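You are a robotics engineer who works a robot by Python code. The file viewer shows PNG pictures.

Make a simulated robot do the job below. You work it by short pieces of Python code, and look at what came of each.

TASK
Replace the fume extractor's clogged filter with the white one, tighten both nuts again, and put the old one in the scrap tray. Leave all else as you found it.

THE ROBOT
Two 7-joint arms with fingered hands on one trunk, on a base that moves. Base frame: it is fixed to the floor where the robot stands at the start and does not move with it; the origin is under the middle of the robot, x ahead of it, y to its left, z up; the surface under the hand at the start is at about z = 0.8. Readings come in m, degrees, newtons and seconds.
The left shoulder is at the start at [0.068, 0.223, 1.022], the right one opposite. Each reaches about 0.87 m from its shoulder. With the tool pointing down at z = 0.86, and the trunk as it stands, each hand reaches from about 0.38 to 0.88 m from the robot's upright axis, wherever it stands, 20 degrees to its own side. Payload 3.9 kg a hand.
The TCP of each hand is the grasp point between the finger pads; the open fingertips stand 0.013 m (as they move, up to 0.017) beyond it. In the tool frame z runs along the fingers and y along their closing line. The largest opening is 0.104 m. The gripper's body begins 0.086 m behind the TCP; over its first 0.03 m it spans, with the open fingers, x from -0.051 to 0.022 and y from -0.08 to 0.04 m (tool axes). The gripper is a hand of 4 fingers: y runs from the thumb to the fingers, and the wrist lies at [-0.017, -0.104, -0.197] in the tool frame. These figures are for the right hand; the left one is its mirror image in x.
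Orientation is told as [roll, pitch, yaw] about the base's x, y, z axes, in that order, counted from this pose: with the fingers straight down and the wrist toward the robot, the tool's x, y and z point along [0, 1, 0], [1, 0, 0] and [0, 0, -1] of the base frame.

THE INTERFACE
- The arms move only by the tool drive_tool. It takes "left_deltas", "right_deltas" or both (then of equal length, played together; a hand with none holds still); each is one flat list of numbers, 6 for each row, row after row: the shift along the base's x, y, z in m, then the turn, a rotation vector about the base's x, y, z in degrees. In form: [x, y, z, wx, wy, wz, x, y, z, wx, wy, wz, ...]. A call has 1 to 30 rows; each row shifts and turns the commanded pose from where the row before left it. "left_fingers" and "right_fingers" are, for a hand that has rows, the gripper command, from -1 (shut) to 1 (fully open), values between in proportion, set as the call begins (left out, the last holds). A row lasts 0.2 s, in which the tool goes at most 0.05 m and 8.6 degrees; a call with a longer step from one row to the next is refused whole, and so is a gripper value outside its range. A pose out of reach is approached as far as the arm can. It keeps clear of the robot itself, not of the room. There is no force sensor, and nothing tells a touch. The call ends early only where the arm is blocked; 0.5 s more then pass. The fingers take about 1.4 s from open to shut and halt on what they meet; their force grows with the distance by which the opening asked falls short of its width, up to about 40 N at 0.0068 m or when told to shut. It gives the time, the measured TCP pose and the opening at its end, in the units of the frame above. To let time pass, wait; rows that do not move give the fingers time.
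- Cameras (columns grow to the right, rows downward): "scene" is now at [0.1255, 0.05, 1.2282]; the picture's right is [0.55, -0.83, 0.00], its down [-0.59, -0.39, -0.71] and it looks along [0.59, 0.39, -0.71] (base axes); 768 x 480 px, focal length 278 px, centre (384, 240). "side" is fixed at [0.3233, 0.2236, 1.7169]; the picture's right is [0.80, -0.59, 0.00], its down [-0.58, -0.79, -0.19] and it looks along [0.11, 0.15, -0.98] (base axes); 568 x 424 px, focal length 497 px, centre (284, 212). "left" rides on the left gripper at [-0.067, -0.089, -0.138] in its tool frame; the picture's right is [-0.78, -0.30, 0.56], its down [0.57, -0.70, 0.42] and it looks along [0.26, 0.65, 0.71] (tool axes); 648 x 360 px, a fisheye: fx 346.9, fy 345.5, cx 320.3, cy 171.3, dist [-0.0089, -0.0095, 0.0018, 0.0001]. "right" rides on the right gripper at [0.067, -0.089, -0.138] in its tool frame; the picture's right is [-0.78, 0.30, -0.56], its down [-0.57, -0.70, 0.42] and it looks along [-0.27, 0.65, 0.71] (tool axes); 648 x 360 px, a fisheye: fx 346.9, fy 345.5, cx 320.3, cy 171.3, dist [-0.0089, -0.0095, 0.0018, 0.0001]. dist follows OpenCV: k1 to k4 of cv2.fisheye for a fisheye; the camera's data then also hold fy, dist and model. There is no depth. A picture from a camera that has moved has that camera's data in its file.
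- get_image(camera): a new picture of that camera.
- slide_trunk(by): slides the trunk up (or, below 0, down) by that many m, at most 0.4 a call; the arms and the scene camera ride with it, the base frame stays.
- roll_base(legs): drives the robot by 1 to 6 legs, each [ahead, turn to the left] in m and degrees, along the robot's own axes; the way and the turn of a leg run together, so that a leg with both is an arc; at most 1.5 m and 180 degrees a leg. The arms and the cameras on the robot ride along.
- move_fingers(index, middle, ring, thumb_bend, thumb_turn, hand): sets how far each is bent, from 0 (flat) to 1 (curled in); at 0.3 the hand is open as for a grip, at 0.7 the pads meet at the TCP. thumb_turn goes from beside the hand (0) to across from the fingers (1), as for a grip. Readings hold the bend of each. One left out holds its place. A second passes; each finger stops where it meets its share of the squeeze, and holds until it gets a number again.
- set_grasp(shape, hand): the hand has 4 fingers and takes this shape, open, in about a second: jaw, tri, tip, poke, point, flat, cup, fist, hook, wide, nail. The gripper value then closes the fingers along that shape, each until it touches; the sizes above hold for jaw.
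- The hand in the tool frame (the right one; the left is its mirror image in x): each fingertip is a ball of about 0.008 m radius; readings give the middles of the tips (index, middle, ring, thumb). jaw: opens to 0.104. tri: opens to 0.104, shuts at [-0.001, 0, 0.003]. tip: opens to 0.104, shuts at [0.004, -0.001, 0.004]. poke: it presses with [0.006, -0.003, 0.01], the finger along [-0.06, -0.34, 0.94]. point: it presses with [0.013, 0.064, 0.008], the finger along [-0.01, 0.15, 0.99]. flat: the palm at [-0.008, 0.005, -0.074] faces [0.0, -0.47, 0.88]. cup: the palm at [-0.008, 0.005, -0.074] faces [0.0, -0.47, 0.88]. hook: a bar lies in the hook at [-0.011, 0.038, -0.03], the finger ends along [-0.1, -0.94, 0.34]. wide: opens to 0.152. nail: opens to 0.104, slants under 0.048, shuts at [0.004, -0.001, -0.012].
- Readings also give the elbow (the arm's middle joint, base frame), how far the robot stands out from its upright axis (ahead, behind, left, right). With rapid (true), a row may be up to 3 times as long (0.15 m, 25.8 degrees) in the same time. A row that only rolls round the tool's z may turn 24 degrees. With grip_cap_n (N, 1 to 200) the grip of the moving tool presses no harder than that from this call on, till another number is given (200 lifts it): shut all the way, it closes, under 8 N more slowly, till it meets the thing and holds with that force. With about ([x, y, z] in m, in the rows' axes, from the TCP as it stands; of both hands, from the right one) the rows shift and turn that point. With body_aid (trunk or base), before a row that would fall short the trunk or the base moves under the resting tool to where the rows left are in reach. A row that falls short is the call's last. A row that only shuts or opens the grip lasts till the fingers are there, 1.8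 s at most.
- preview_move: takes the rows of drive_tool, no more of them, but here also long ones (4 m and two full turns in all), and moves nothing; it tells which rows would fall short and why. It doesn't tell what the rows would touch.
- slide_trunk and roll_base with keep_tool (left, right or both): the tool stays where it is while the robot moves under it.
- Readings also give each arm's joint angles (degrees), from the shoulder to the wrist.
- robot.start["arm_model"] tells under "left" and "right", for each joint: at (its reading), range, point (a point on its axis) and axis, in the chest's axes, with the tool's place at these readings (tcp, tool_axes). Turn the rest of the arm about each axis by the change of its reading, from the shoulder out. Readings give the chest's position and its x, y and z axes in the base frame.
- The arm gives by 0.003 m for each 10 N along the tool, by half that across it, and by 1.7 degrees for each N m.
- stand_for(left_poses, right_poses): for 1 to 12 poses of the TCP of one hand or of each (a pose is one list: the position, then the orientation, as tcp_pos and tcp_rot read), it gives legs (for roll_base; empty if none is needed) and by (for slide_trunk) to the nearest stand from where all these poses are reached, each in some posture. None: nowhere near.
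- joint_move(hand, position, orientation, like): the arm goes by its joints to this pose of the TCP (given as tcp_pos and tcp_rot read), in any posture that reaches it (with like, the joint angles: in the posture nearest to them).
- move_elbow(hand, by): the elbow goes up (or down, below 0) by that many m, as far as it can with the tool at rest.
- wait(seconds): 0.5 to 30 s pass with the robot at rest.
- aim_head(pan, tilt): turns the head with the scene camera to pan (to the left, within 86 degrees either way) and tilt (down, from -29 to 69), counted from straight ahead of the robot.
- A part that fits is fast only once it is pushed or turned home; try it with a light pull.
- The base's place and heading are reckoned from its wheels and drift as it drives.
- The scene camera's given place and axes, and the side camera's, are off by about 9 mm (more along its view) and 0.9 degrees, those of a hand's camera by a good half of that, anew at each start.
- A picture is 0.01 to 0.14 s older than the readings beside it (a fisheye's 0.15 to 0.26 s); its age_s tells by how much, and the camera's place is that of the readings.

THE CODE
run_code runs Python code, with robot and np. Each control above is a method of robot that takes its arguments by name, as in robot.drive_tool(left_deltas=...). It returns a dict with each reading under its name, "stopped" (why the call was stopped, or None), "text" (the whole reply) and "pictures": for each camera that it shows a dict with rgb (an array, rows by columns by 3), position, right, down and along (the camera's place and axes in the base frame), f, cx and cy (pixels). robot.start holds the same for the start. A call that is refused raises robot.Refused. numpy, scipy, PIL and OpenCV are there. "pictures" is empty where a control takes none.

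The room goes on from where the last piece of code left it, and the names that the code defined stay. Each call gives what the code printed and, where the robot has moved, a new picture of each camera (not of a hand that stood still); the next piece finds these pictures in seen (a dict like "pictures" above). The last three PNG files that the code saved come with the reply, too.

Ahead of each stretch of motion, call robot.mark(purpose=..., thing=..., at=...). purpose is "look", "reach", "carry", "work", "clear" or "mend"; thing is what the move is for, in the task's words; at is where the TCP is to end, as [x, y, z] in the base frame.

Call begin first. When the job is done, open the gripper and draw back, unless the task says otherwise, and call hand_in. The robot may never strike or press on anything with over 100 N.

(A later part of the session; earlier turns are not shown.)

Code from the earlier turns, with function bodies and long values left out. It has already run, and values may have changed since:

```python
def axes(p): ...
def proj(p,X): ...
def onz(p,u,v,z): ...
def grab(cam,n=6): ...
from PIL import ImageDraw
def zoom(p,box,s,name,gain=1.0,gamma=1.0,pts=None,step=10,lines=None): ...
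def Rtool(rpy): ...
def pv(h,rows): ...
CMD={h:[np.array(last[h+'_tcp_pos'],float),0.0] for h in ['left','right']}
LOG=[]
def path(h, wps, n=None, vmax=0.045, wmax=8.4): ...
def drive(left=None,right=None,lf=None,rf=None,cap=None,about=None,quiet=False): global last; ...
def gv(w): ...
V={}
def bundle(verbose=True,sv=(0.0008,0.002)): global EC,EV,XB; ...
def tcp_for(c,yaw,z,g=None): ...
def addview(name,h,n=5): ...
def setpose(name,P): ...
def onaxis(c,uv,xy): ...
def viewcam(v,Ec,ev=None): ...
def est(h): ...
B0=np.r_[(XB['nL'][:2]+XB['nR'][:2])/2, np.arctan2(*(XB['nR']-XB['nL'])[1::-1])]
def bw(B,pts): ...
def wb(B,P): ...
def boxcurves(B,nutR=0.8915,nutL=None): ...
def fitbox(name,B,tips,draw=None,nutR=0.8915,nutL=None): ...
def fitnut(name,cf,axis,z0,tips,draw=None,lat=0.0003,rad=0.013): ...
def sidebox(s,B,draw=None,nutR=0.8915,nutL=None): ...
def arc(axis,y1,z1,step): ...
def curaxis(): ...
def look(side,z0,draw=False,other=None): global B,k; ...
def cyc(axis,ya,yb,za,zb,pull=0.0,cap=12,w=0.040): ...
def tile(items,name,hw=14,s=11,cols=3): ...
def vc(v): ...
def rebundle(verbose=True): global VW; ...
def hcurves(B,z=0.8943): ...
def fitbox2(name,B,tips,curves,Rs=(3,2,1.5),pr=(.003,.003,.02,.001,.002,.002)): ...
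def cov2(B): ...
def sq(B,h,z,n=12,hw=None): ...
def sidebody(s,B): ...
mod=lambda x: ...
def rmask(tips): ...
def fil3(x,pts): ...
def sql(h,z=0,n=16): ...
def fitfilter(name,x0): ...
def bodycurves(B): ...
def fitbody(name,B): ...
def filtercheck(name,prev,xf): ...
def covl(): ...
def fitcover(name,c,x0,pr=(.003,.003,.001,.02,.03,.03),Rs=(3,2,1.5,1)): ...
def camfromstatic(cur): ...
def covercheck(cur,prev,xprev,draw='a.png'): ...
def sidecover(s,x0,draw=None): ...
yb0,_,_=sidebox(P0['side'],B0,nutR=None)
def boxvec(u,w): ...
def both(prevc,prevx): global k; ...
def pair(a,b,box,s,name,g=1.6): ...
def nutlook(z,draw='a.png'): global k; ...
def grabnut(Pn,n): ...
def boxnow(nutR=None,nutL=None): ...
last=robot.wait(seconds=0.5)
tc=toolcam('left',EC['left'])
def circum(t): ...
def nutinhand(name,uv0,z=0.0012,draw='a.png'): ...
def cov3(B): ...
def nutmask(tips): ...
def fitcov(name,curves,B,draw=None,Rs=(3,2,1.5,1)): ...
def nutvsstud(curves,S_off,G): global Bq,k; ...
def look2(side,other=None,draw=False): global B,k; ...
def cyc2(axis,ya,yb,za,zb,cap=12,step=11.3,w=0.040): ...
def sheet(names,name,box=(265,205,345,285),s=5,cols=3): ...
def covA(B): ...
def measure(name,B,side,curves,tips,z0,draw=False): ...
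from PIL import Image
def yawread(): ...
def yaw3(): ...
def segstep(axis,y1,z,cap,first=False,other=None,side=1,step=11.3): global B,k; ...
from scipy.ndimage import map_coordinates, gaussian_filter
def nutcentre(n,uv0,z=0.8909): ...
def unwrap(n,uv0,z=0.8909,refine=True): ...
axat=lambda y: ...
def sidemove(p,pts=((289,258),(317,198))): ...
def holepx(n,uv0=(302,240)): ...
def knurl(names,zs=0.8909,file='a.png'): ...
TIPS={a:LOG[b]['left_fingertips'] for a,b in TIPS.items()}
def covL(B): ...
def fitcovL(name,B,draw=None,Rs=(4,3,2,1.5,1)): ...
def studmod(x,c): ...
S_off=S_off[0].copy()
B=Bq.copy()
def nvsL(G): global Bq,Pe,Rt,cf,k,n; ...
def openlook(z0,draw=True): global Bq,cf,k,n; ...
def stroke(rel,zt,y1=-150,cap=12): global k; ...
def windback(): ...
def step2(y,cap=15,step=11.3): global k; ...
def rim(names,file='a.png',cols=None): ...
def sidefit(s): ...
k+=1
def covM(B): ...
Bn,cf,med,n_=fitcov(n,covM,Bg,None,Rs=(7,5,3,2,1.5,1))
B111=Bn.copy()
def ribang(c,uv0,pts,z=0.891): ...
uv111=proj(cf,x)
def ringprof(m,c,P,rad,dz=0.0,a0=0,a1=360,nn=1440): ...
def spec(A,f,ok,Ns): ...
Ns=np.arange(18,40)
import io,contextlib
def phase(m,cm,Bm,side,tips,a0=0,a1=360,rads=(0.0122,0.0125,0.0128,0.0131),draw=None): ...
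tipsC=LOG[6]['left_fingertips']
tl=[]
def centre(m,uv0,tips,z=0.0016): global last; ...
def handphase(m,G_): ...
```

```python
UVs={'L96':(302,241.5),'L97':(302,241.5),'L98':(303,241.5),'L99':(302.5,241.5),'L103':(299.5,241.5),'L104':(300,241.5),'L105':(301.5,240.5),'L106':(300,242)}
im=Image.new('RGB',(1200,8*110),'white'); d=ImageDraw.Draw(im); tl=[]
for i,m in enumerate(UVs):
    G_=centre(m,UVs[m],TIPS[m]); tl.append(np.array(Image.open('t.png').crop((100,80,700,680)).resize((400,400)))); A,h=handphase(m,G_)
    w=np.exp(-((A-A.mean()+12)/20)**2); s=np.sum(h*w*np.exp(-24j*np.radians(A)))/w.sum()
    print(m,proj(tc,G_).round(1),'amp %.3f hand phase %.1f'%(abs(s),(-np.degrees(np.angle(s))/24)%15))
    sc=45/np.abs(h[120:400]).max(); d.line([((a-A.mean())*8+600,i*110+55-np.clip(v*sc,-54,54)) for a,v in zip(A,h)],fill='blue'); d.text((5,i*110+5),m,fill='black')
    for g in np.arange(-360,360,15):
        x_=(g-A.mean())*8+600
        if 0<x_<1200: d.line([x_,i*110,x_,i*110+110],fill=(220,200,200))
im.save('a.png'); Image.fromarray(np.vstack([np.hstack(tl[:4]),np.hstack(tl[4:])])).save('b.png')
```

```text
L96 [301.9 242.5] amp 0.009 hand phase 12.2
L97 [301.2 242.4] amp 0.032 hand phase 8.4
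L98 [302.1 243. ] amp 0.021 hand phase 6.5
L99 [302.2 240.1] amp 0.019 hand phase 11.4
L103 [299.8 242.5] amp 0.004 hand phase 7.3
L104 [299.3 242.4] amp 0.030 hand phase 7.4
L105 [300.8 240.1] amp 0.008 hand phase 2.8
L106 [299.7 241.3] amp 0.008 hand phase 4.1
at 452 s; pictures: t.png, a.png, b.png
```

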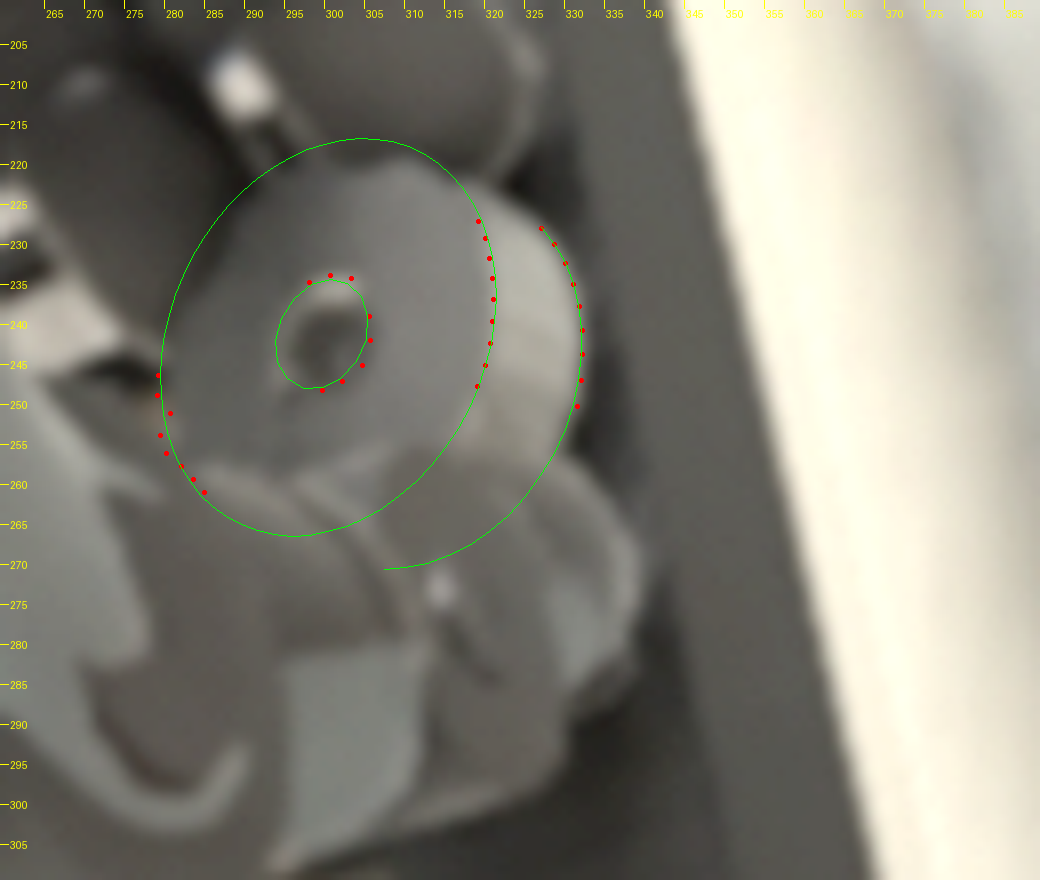

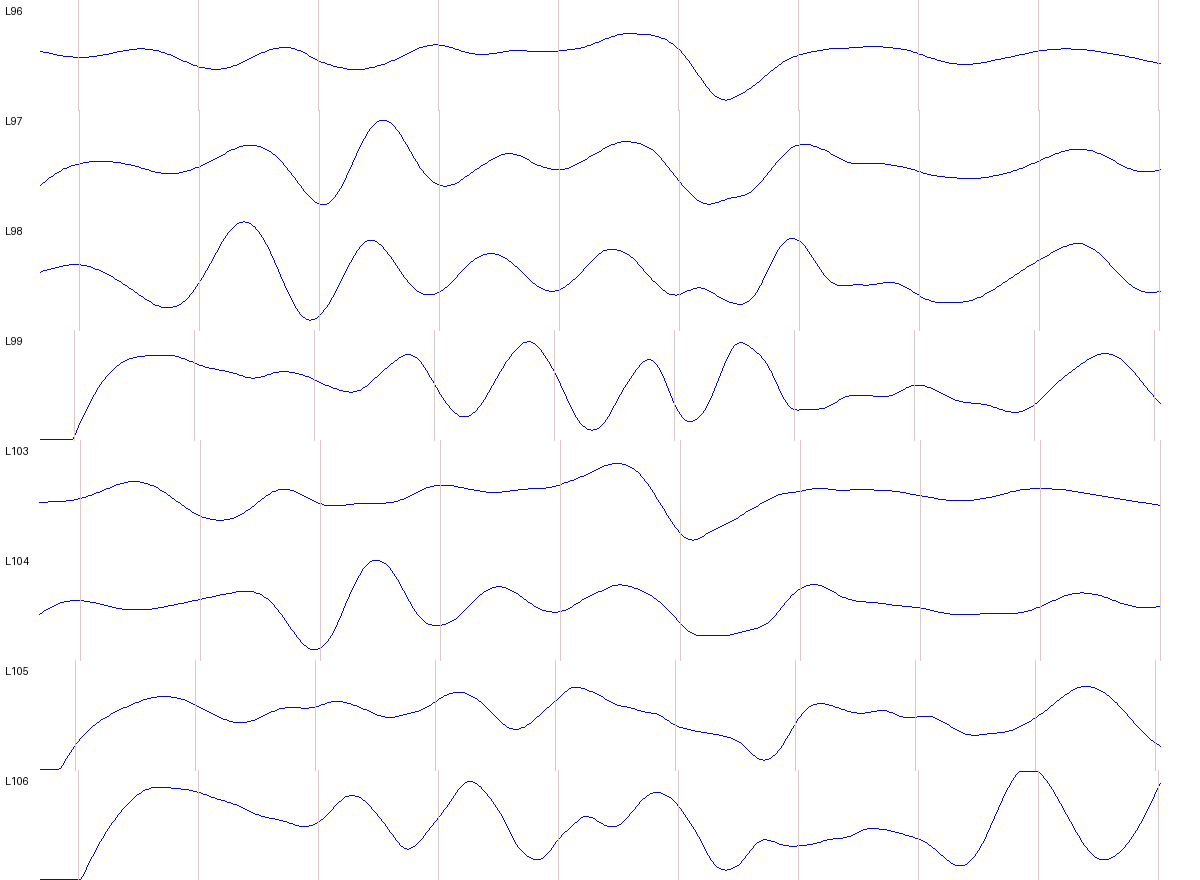

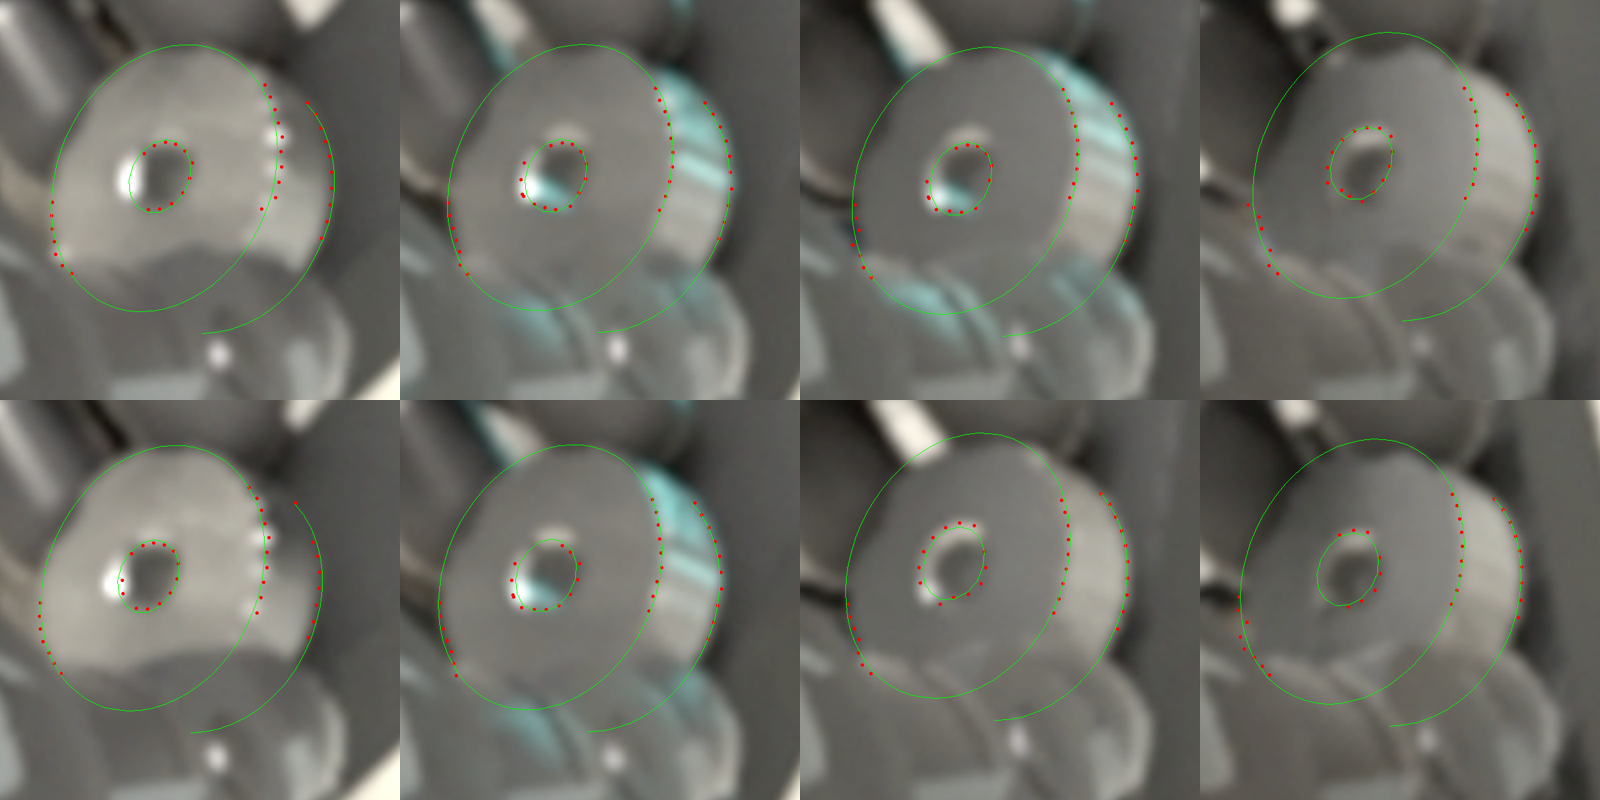

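```python
robot.mark(purpose='work',thing='left nut',at=[0.467,0.322,0.893])
Rt=axes(cf)@axes(tc).T; Pe=cf['position']-Rt@tc['position']; SLn=onz(cf,*uv111,0.8908); print(Pe,SLn,bw(B111,np.r_[S_off[:2],0.8908]),est('left'))
CMD['left']=[Pe.copy(),last['left_tcp_rot'][2]]
T1=tcp_for(SLn,-30,0.903); T2=tcp_for(SLn,-30,0.8945)
drive(np.r_[path('left',[(T1,-30),(T2,-30,0.005)]),np.zeros((1,6))],lf=gv(0.040))
k+=1; n=f'L{k}'; addview(n,'left',10); setpose(n,est('left')); TIPS[n]=last['left_fingertips']
Bn,cf,med,n_=fitcov(n,covM,B111,None,Rs=(4,3,2,1.5,1)); print(Bn,np.degrees(Bn[2]),med,n_)
zoom(V[n],(160,20,560,360),3,'b.png',2.0,0.7,lines=[proj(cf,l) for l in covM(Bn)+boxcurves(Bn,0.8909,0.891)[-2:]],step=20)
x,md,nn=fitnut(n,cf,SLn,0.891,last['left_fingertips'],draw='a.png',lat=0.002,rad=0.0127); uv=proj(cf,x)
Rt=axes(cf)@axes(tc).T; Pe=cf['position']-Rt@tc['position']; rel=Rt.T@(onz(cf,*uv,0.8908)-Pe); print('px',uv,'rel',rel*1000,'TCP',Pe,est('left'))
```

```text
[0.4575 0.3131 0.9063] [0.468  0.3233 0.8908] [[0.4677 0.3243 0.8908]] [0.4575 0.3131 0.9061]
left cmd [0.4666 0.3232 0.8945] -30.0 meas [0.4664, 0.3243, 0.8933] [-0.1, 0.5, -29.8] w 0.0373 bend [0.54, 0.55, 0.95, 0.57, 1.0] 
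    tips [[-0.0097, 0.0284, 0.004], [0.0112, 0.027, 0.0037], [0.0298, -0.0076, -0.0541], [-0.0005, -0.0276, 0.0019]] q [-4, 76, -31, 117, 53, -31, 10]
L112 cmd [0.4666 0.3232 0.8945] read [0.4664, 0.3243, 0.8933] cam [0.4658 0.3224 0.892 ] fk [0.4679 0.3239 0.8946]
[ 0.4795  0.264  -1.3564] -77.71346126001933 0.15059545318011522 64
px [305.9529 244.398 ] rel [0.5813 0.1296 4.3303] TCP [0.4669 0.3235 0.8951] [0.4667 0.3235 0.8933]
at 453 s; pictures: scene, left, side, b.png, a.png
```

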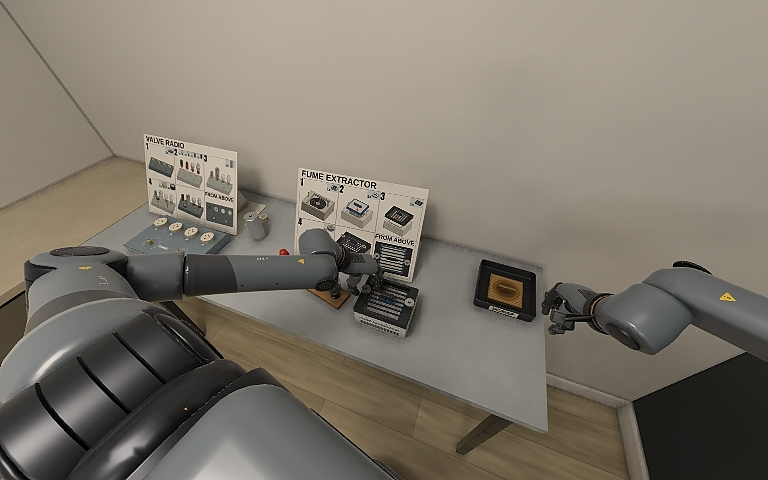

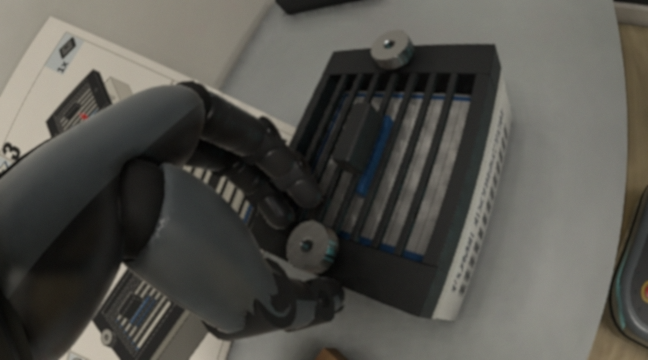

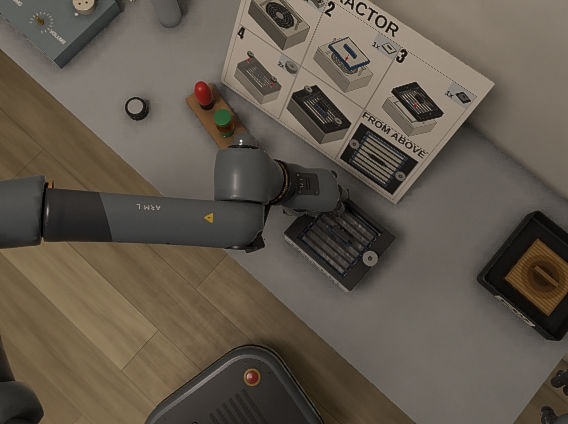

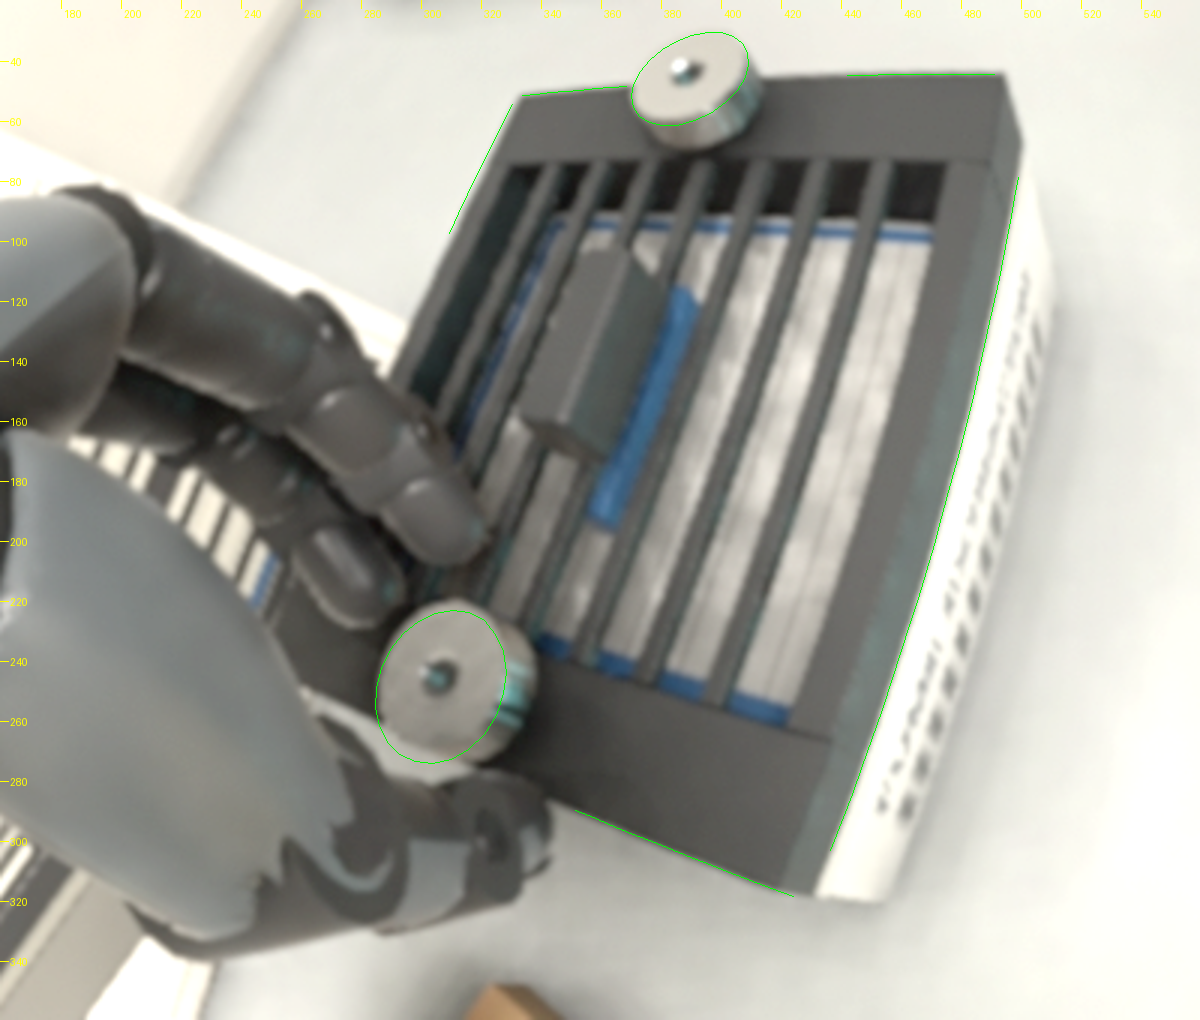

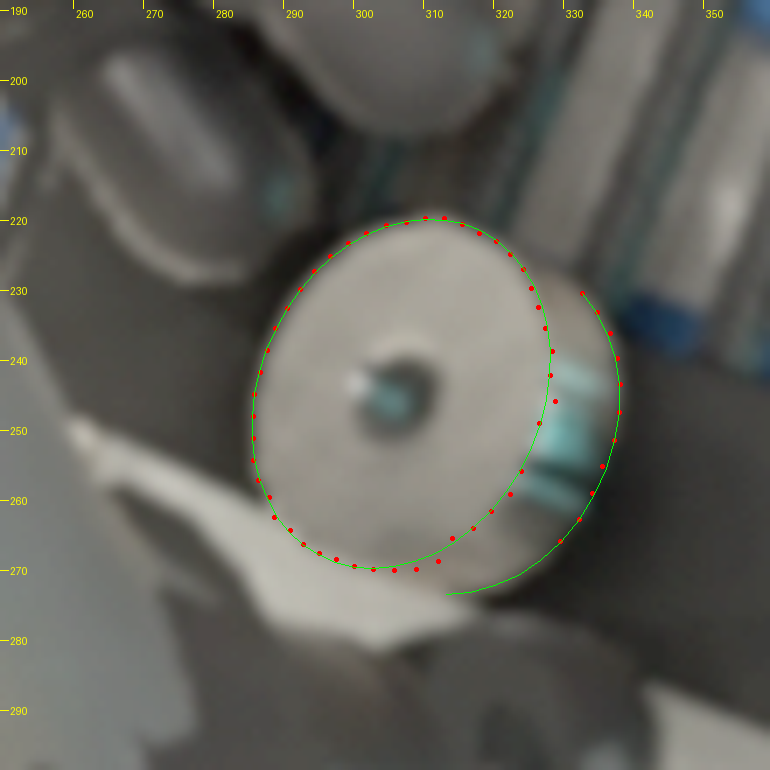

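```python
d=Rtool([0,0,-30])@np.array([-0.0011,-0.0016,0]); d[2]=-0.0011
drive([[*d,0,0,0],[0]*6],lf=-1,cap=15,quiet=True)
k+=1; m=f'L{k}'; addview(m,'left',8); setpose(m,est('left')); SEG=[m]; TIPS[m]=last['left_fingertips']
print('closed',yaw3()+30,(est('left')-CMD['left'][0])*1000,est('left'),last['left_fingertips'],last['left_gripper_width'])
amid=curaxis().copy(); aend=amid+[0,-0.0004]; zc=CMD['left'][0][2]; ref=grab('side',4)
for y in (-52.5,-75):
    r,lag,t=step2(y,cap=15); sm=sidemove(V['S'+SEG[-1]],pts=((370,258),(350,291),(395,238))); print('   ',sm)
    if r['stopped'] or abs(t[0][1]-t[1][1])>4.5 or last['left_gripper_width']<0.0145 or any(s>0.9 and np.hypot(a_,b_)>1.5 for a_,b_,s in sm): break
sheet(SEG,'c.png'); rim(SEG,cols=3)
```

```text
L113 cmd [0.4646 0.323  0.8934] read [0.4649, 0.323, 0.8931] cam [0.4654 0.3219 0.8932] fk [0.4664 0.3217 0.8937]
closed [0.1    0.2644 0.0957] [ 0.9295 -0.8152 -0.0503] [0.4656 0.3222 0.8933] [[-0.0084, 0.0158, 0.0051], [0.0116, 0.0154, 0.0047], [0.0298, -0.0076, -0.0541], [0.0, -0.0196, 0.0025]] 0.0168
L114 yaw -52.5 lag [0.2 0.4 0.2] dP tool [0.5 0.2 1.4] z 0.8920 w 0.0137 [-7.8 12.5  3.3] [10.6 10.8  3.1] [ -2.6 -13.3   2. ] chest [0.0011, -0.0003, 1.3181]
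    [(0.0, 0.0, 0.99), (0.0, 0.0, 1.0), (0.0, 0.0, 1.0)]
at 454 s; pictures: scene, left, side, c.png, a.png
```

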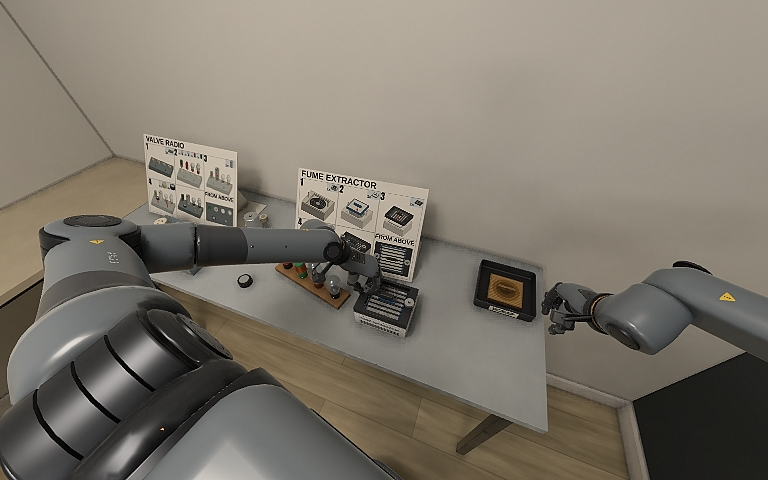

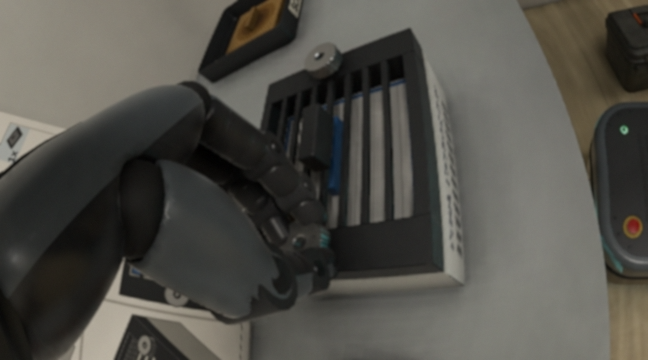

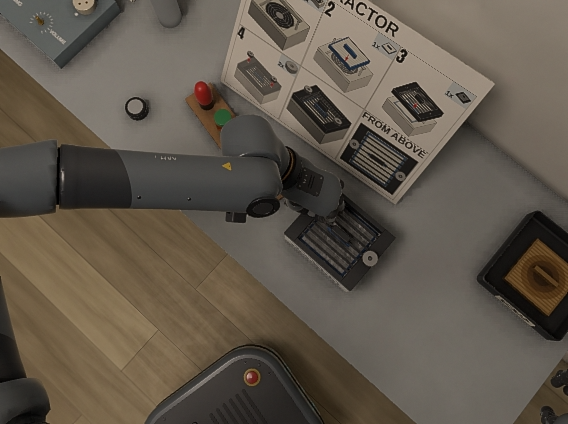

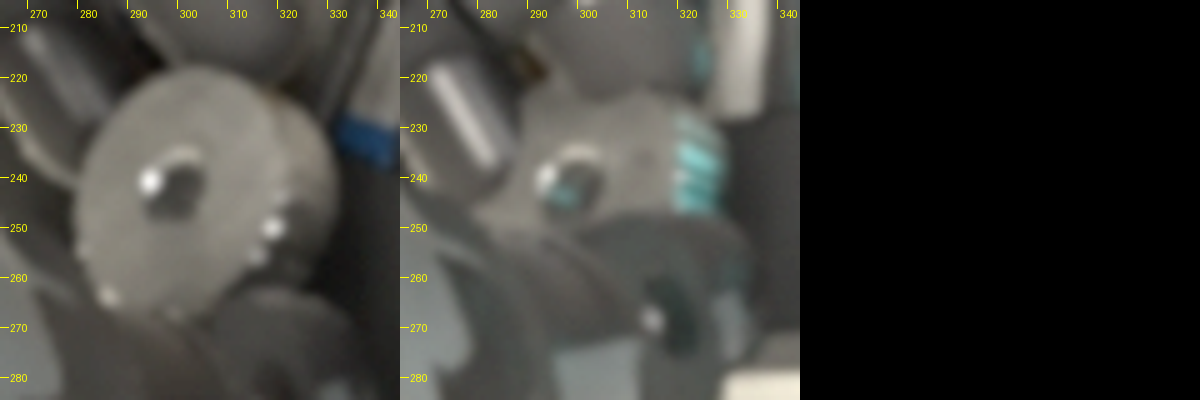

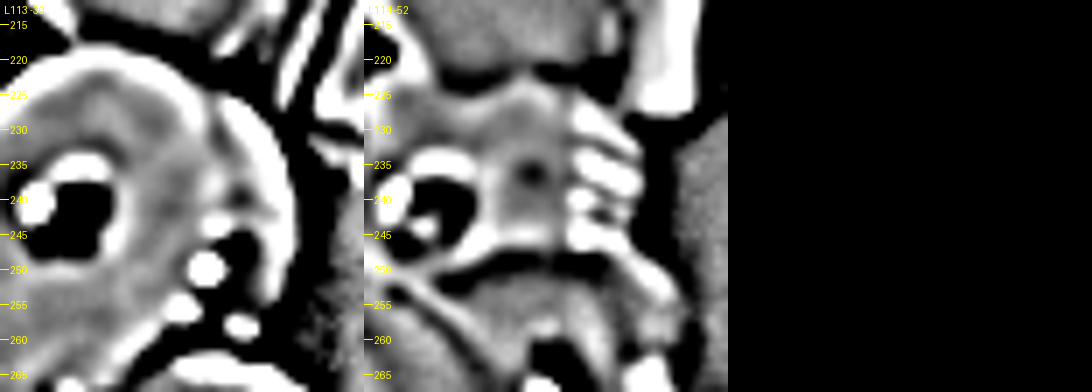

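```python
robot.mark(purpose='clear',thing='left nut',at=[0.465,0.323,0.90])
drive(np.zeros((4,6)),lf=gv(0.042),cap=15)
k+=1; n=f'L{k}'; addview(n,'left',12); setpose(n,est('left')); TIPS[n]=last['left_fingertips']; print(yaw3()+52.5, sidemove(grab('side',3),pts=((370,258),(350,291),(395,238))))
def rimphase(m,uv0,tips,draw=None):
    c=viewcam(m,EC); x,md,nn=fitnut(m,c,onz(c,*uv0,0.891),0.891,tips,draw=draw,lat=0.002,rad=0.0127)
    d=c['position'][:2]-x[:2]; a0_=np.degrees(np.arctan2(d[1],d[0])); out=[]
    for rad,dz in ((0.0125,0.0003),(0.0127,0.001),(0.0127,0.004)):
        A,f,ok=ringprof(m,c,x,rad,dz=dz,a0=a0_-50,a1=a0_+50,nn=400); h=f/gaussian_filter(f,24,mode='nearest')-1; w=np.hanning(400)
        s=np.sum(h*w*np.exp(-24j*np.radians(A)))/w.sum(); out.append((round(float(abs(s)),3),round(float((-np.degrees(np.angle(s))/24)%15),1)))
    return proj(c,x).round(1),nn,out
T107=[[-0.0097,0.0274,0.0042],[0.0105,0.0277,0.0041],[0.0288,-0.0072,-0.0546],[-0.0003,-0.0287,0.0032]]
for m,uv0,tp in (('L100',(298,241.8),T107),('L107',(299.4,240.5),T107),('L111',(298,262.5),TIPS['L111']),('L112',(306,244.4),TIPS['L112']),('L113',(299,242),TIPS['L113']),(n,(299,241.5),TIPS[n])):
    print(m,rimphase(m,uv0,tp,draw='a.png'))
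sheet(['L112','L113','L114',n],'c.png')
```

```text
left cmd [0.4647 0.3235 0.8934] -52.5 meas [0.4652, 0.3247, 0.892] [-0.1, 0.4, -52.3] w 0.0418 bend [0.54, 0.54, 0.95, 0.55, 1.0] 
    tips [[-0.0094, 0.0281, 0.0035], [0.0114, 0.0287, 0.0026], [0.0299, -0.0074, -0.054], [0.0002, -0.029, 0.0026]] q [8, 81, -38, 112, 91, -33, -35]
L115 cmd [0.4647 0.3235 0.8934] read [0.4652, 0.3247, 0.892] cam [0.4638 0.3224 0.8912] fk [0.4657 0.3236 0.8932]
[0.2    0.2089 0.2041] [(0.0, 0.0, 0.99), (0.0, 0.0, 1.0), (0.0, 0.0, 1.0)]
L100 (array([297.9, 241.7]), 57, [(0.039, 0.5), (0.034, 0.3), (0.007, 3.8)])
L107 (array([299.4, 240.3]), 59, [(0.065, 8.8), (0.073, 9.1), (0.004, 10.2)])
L111 (array([298. , 262.5]), 34, [(0.032, 12.8), (0.053, 13.6), (0.07, 14.9)])
L112 (array([306. , 244.4]), 58, [(0.029, 13.7), (0.044, 14.5), (0.062, 1.0)])
L113 (array([299.9, 243.5]), 18, [(0.114, 14.4), (0.106, 14.8), (0.046, 1.9)])
L115 (array([298.9, 242.3]), 59, [(0.048, 14.7), (0.054, 0.4), (0.055, 2.2)])
at 456 s; pictures: scene, left, side, a.png, c.png
```

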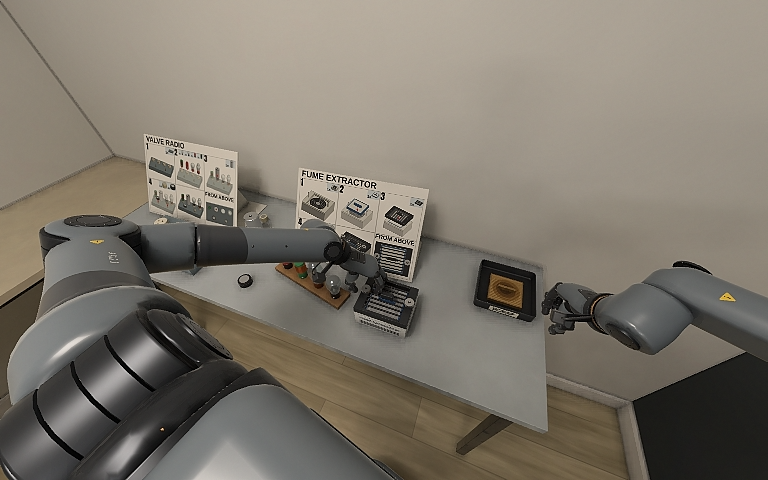

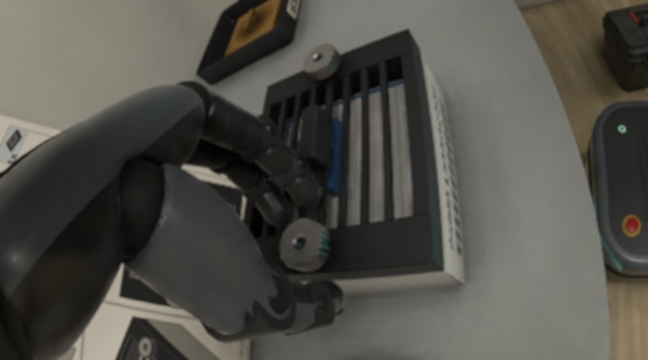

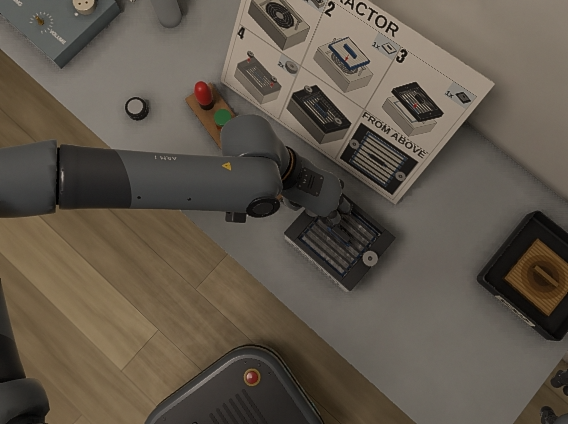

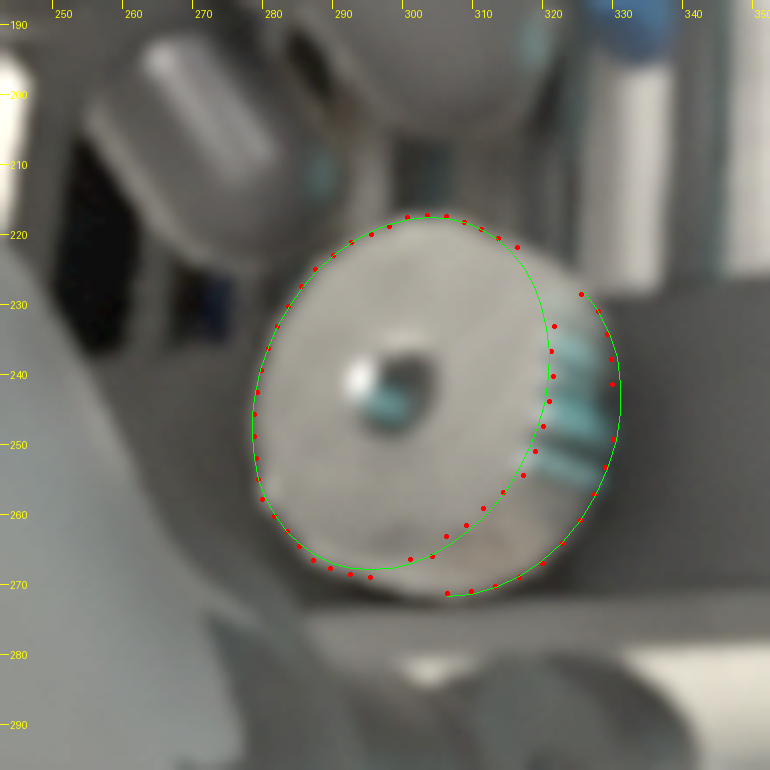

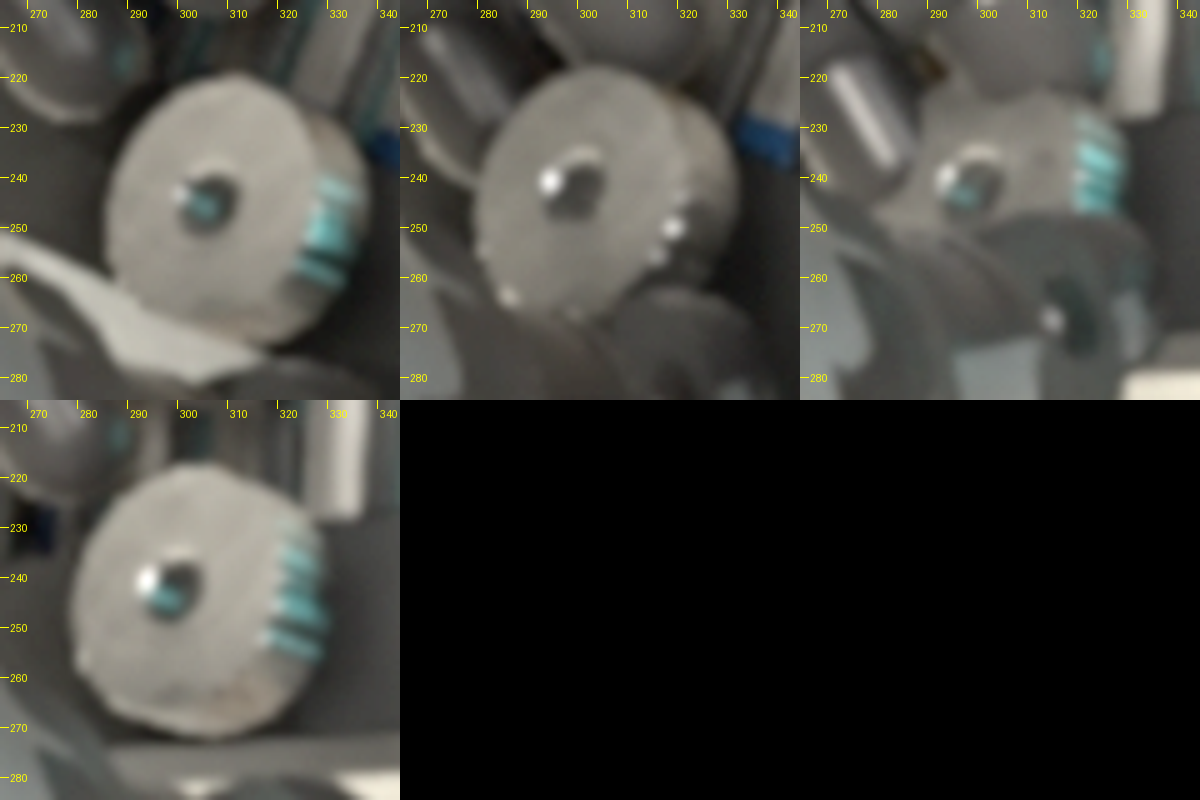

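```python
robot.mark(purpose='clear',thing='left nut',at=[0.37,0.42,1.03])
CMD['left'][0]=est('left')
drive([[0,0,0.012,0,0,0],[0,0,0.033,0,0,0]],quiet=True)
rows=path('left',[((0.44,0.345,0.995),-45),((0.37,0.42,1.03),-28)])
print(pv('left',rows)['text'][:120])
drive(np.r_[rows,np.zeros((1,6))],right=np.zeros((len(rows)+1,6)),lf=1,rf=1,cap=200)
s=grab('side',10); V['final_side']=s; zoom(s,(170,60,568,360),3,'a.png',1.4,0.8,step=20)
p=grab('scene',10); zoom(p,(110,120,600,380),2.6,'b.png',1.2,0.85,step=20)
p=grab('left',10); V['final_left']=p; zoom(p,(0,0,648,360),2.2,'c.png',1.6,0.75,step=40)
```

```text
every row is in reach
left fingertips at the last pose, as now bent (base frame): [[0.39, 0.399, 1.026], [0.401, 0.416, 
left cmd [0.37 0.42 1.03] -28.0 meas [0.3677, 0.4189, 1.0306] [0.0, 0.3, -27.8] w 0.0955 bend [0.31, 0.3, 0.95, 0.36, 0.98] 
    tips [[-0.0124, 0.0577, 0.0033], [0.0116, 0.0603, 0.0036], [0.0299, -0.0074, -0.054], [0.0, -0.0608, 0.001]] q [23, 132, -58, 132, 153, -14, -57]
right cmd [ 0.56 -0.1   1.  ] 18.0 meas [0.5607, -0.1018, 1.0014] [0.0, 0.1, 18.2] w 0.0987 bend [0.32, 0.3, 0.95, 0.32, 0.97] 
    tips [[0.0118, 0.0593, 0.002], [-0.0113, 0.0587, 0.0044], [-0.0299, -0.0071, -0.0541], [0.0003, -0.0597, 0.0009]] q [77, 64, -88, 103, -121, 44, -126]
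at 466 s; pictures: scene, right, left, side, a.png, b.png, c.png
```

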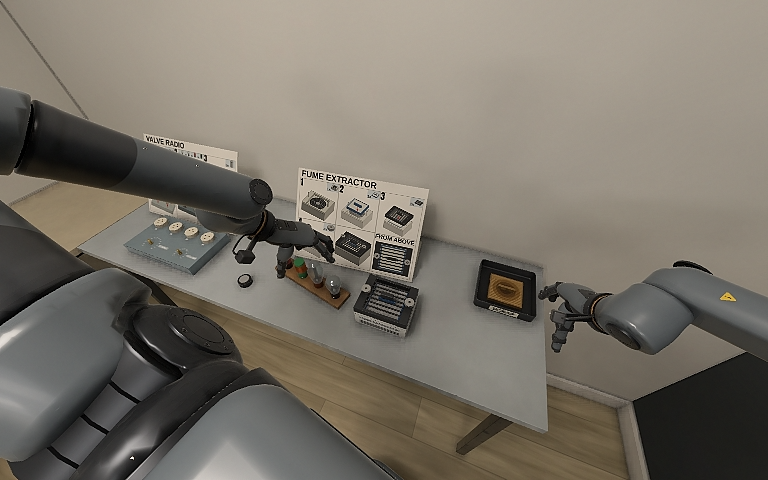

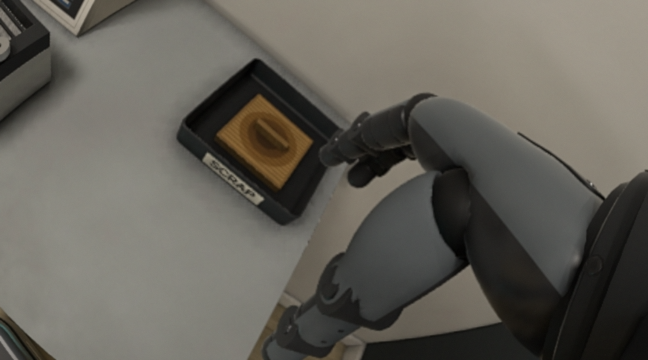

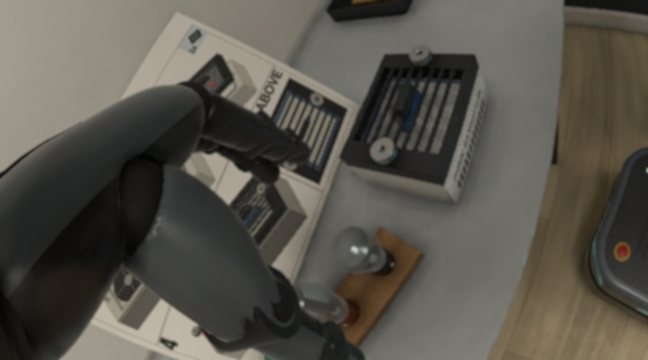

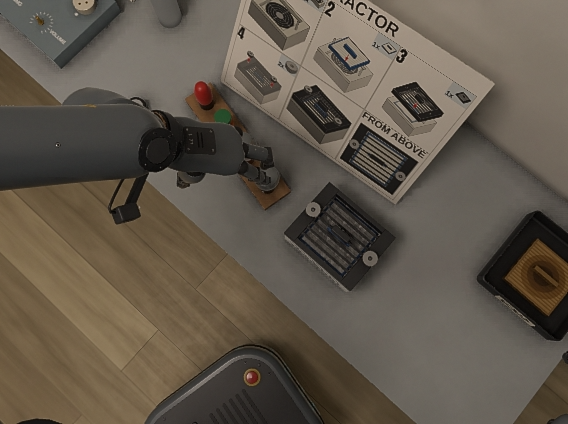

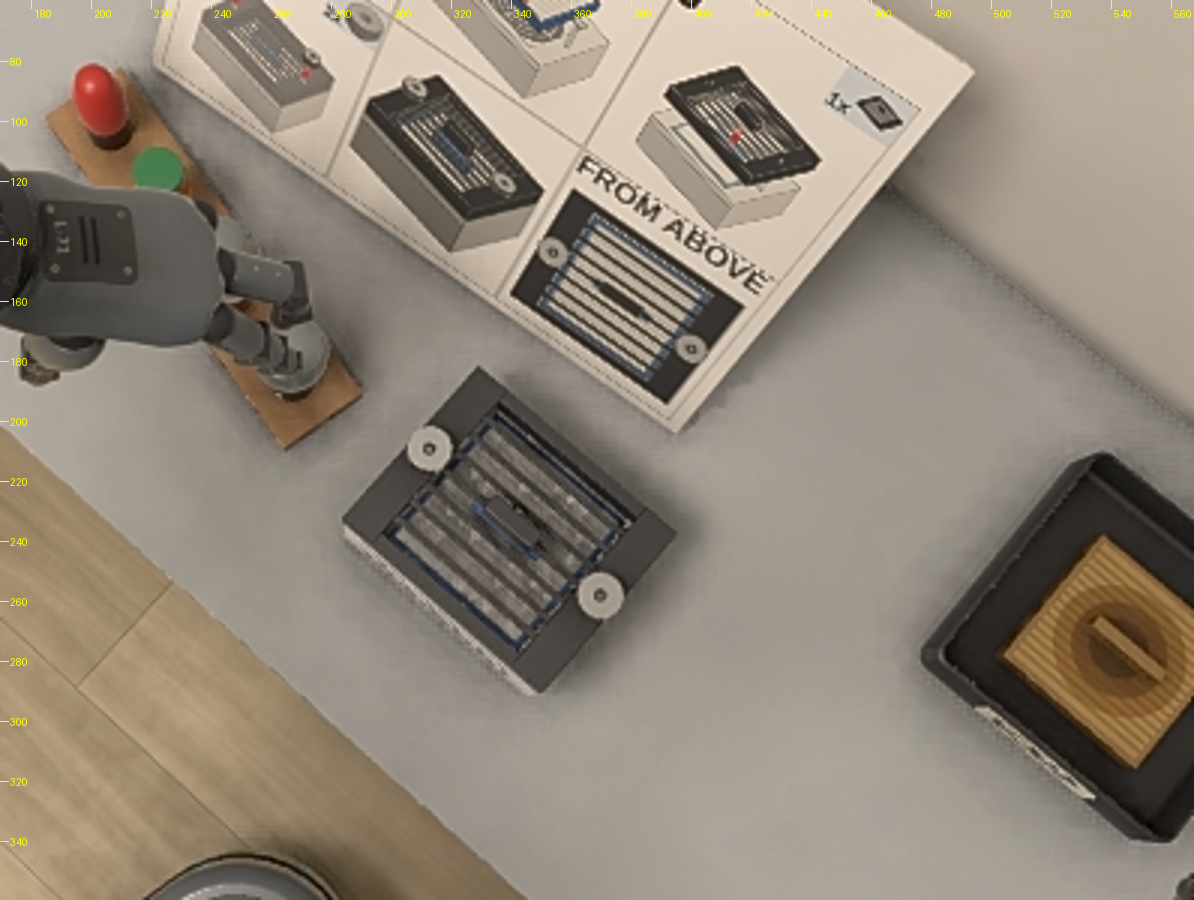

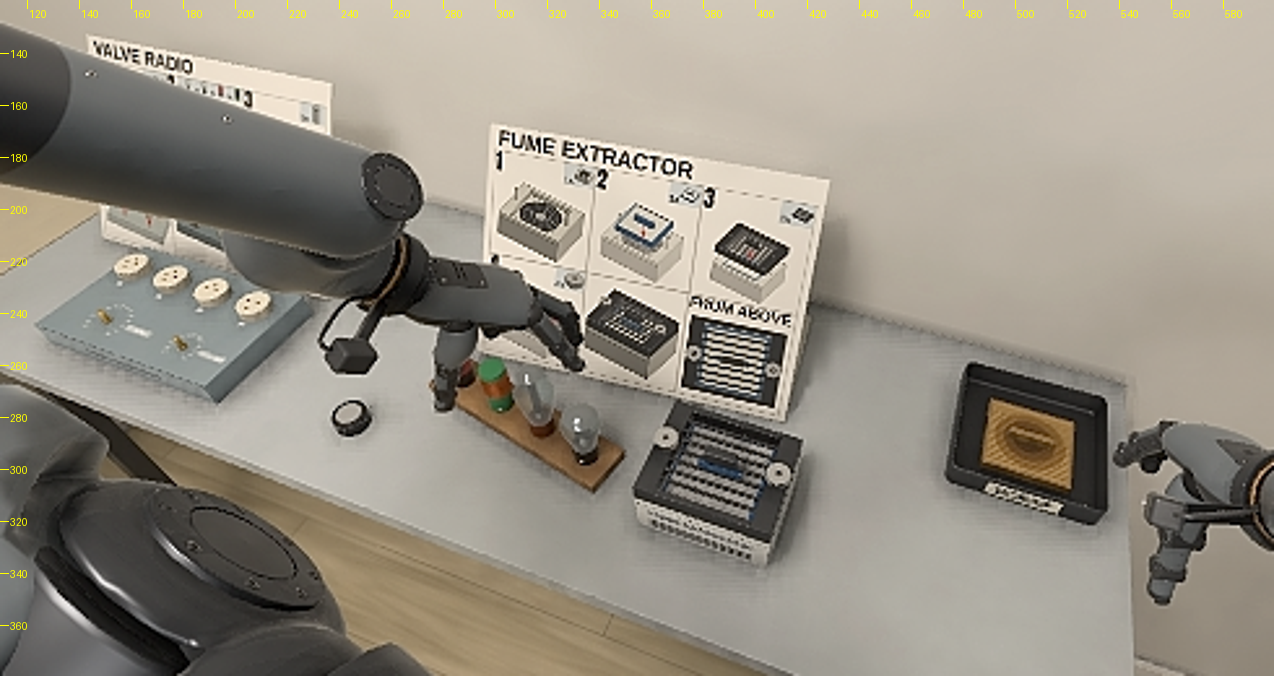

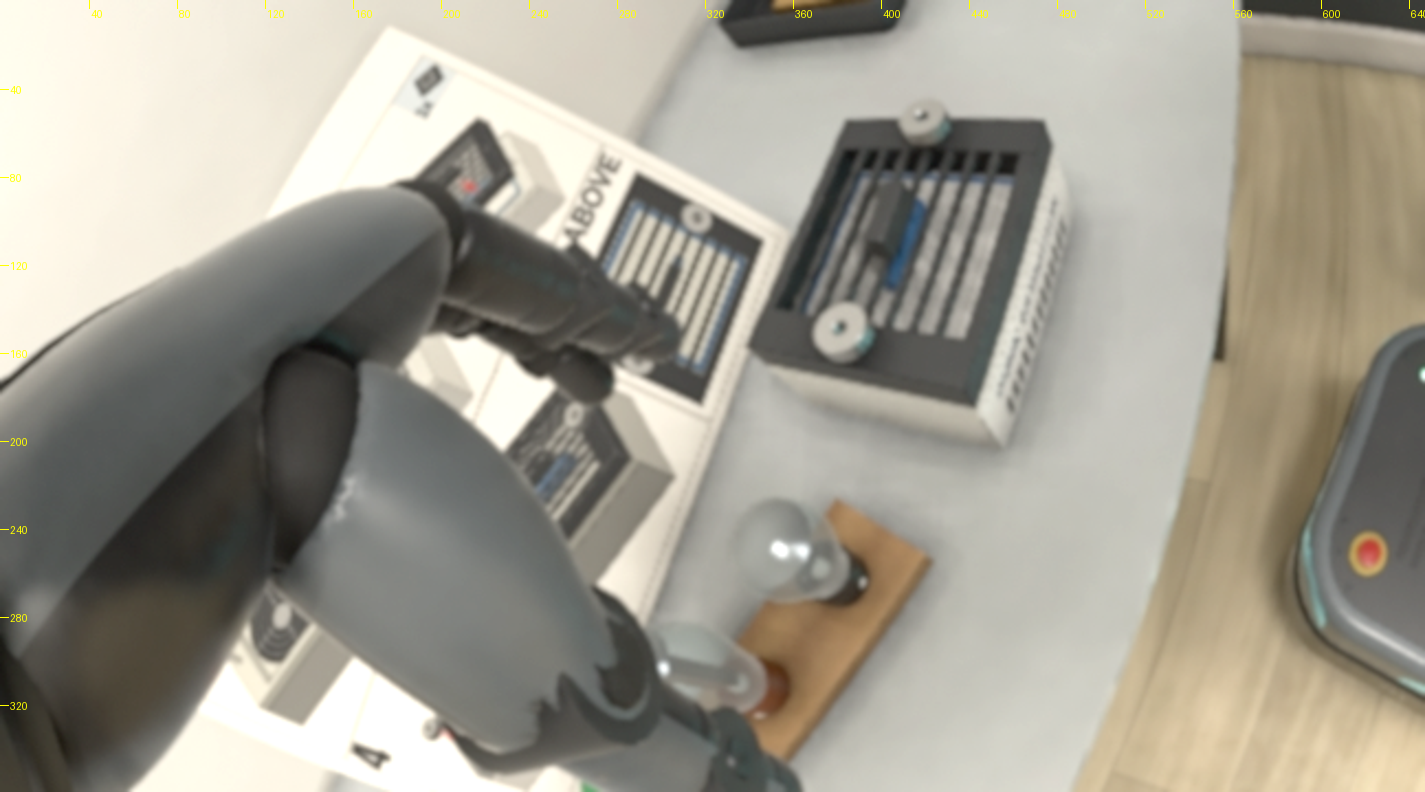

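```python
Bq_,med,nn=sidebox(s,B111+yb0-B0,'c.png',nutR=0.8915,nutL=0.8915); Bf=B0+Bq_-yb0
print('final box',Bf[:2],np.degrees(Bf[2]),'shift mm %.1f turn %.1f'%(1000*np.linalg.norm((Bf-B0)[:2]),np.degrees(Bf[2]-B0[2])),med,nn)
s0=robot.start['pictures']['side']['rgb'].astype(float); s1=s['rgb'].astype(float)
g=np.median(s0.mean(2))/np.median(s1.mean(2))
Image.fromarray(np.clip(np.hstack([s0*1.3,s1*1.3*g,128+2*(s1*g-s0)]),0,255).astype(np.uint8)).save('a.png')
```

```text
final box [0.4802 0.2617] -77.42273038411673 shift mm 12.2 turn -18.0 0.36102347129284296 128
at 466 s; pictures: c.png, a.png
```

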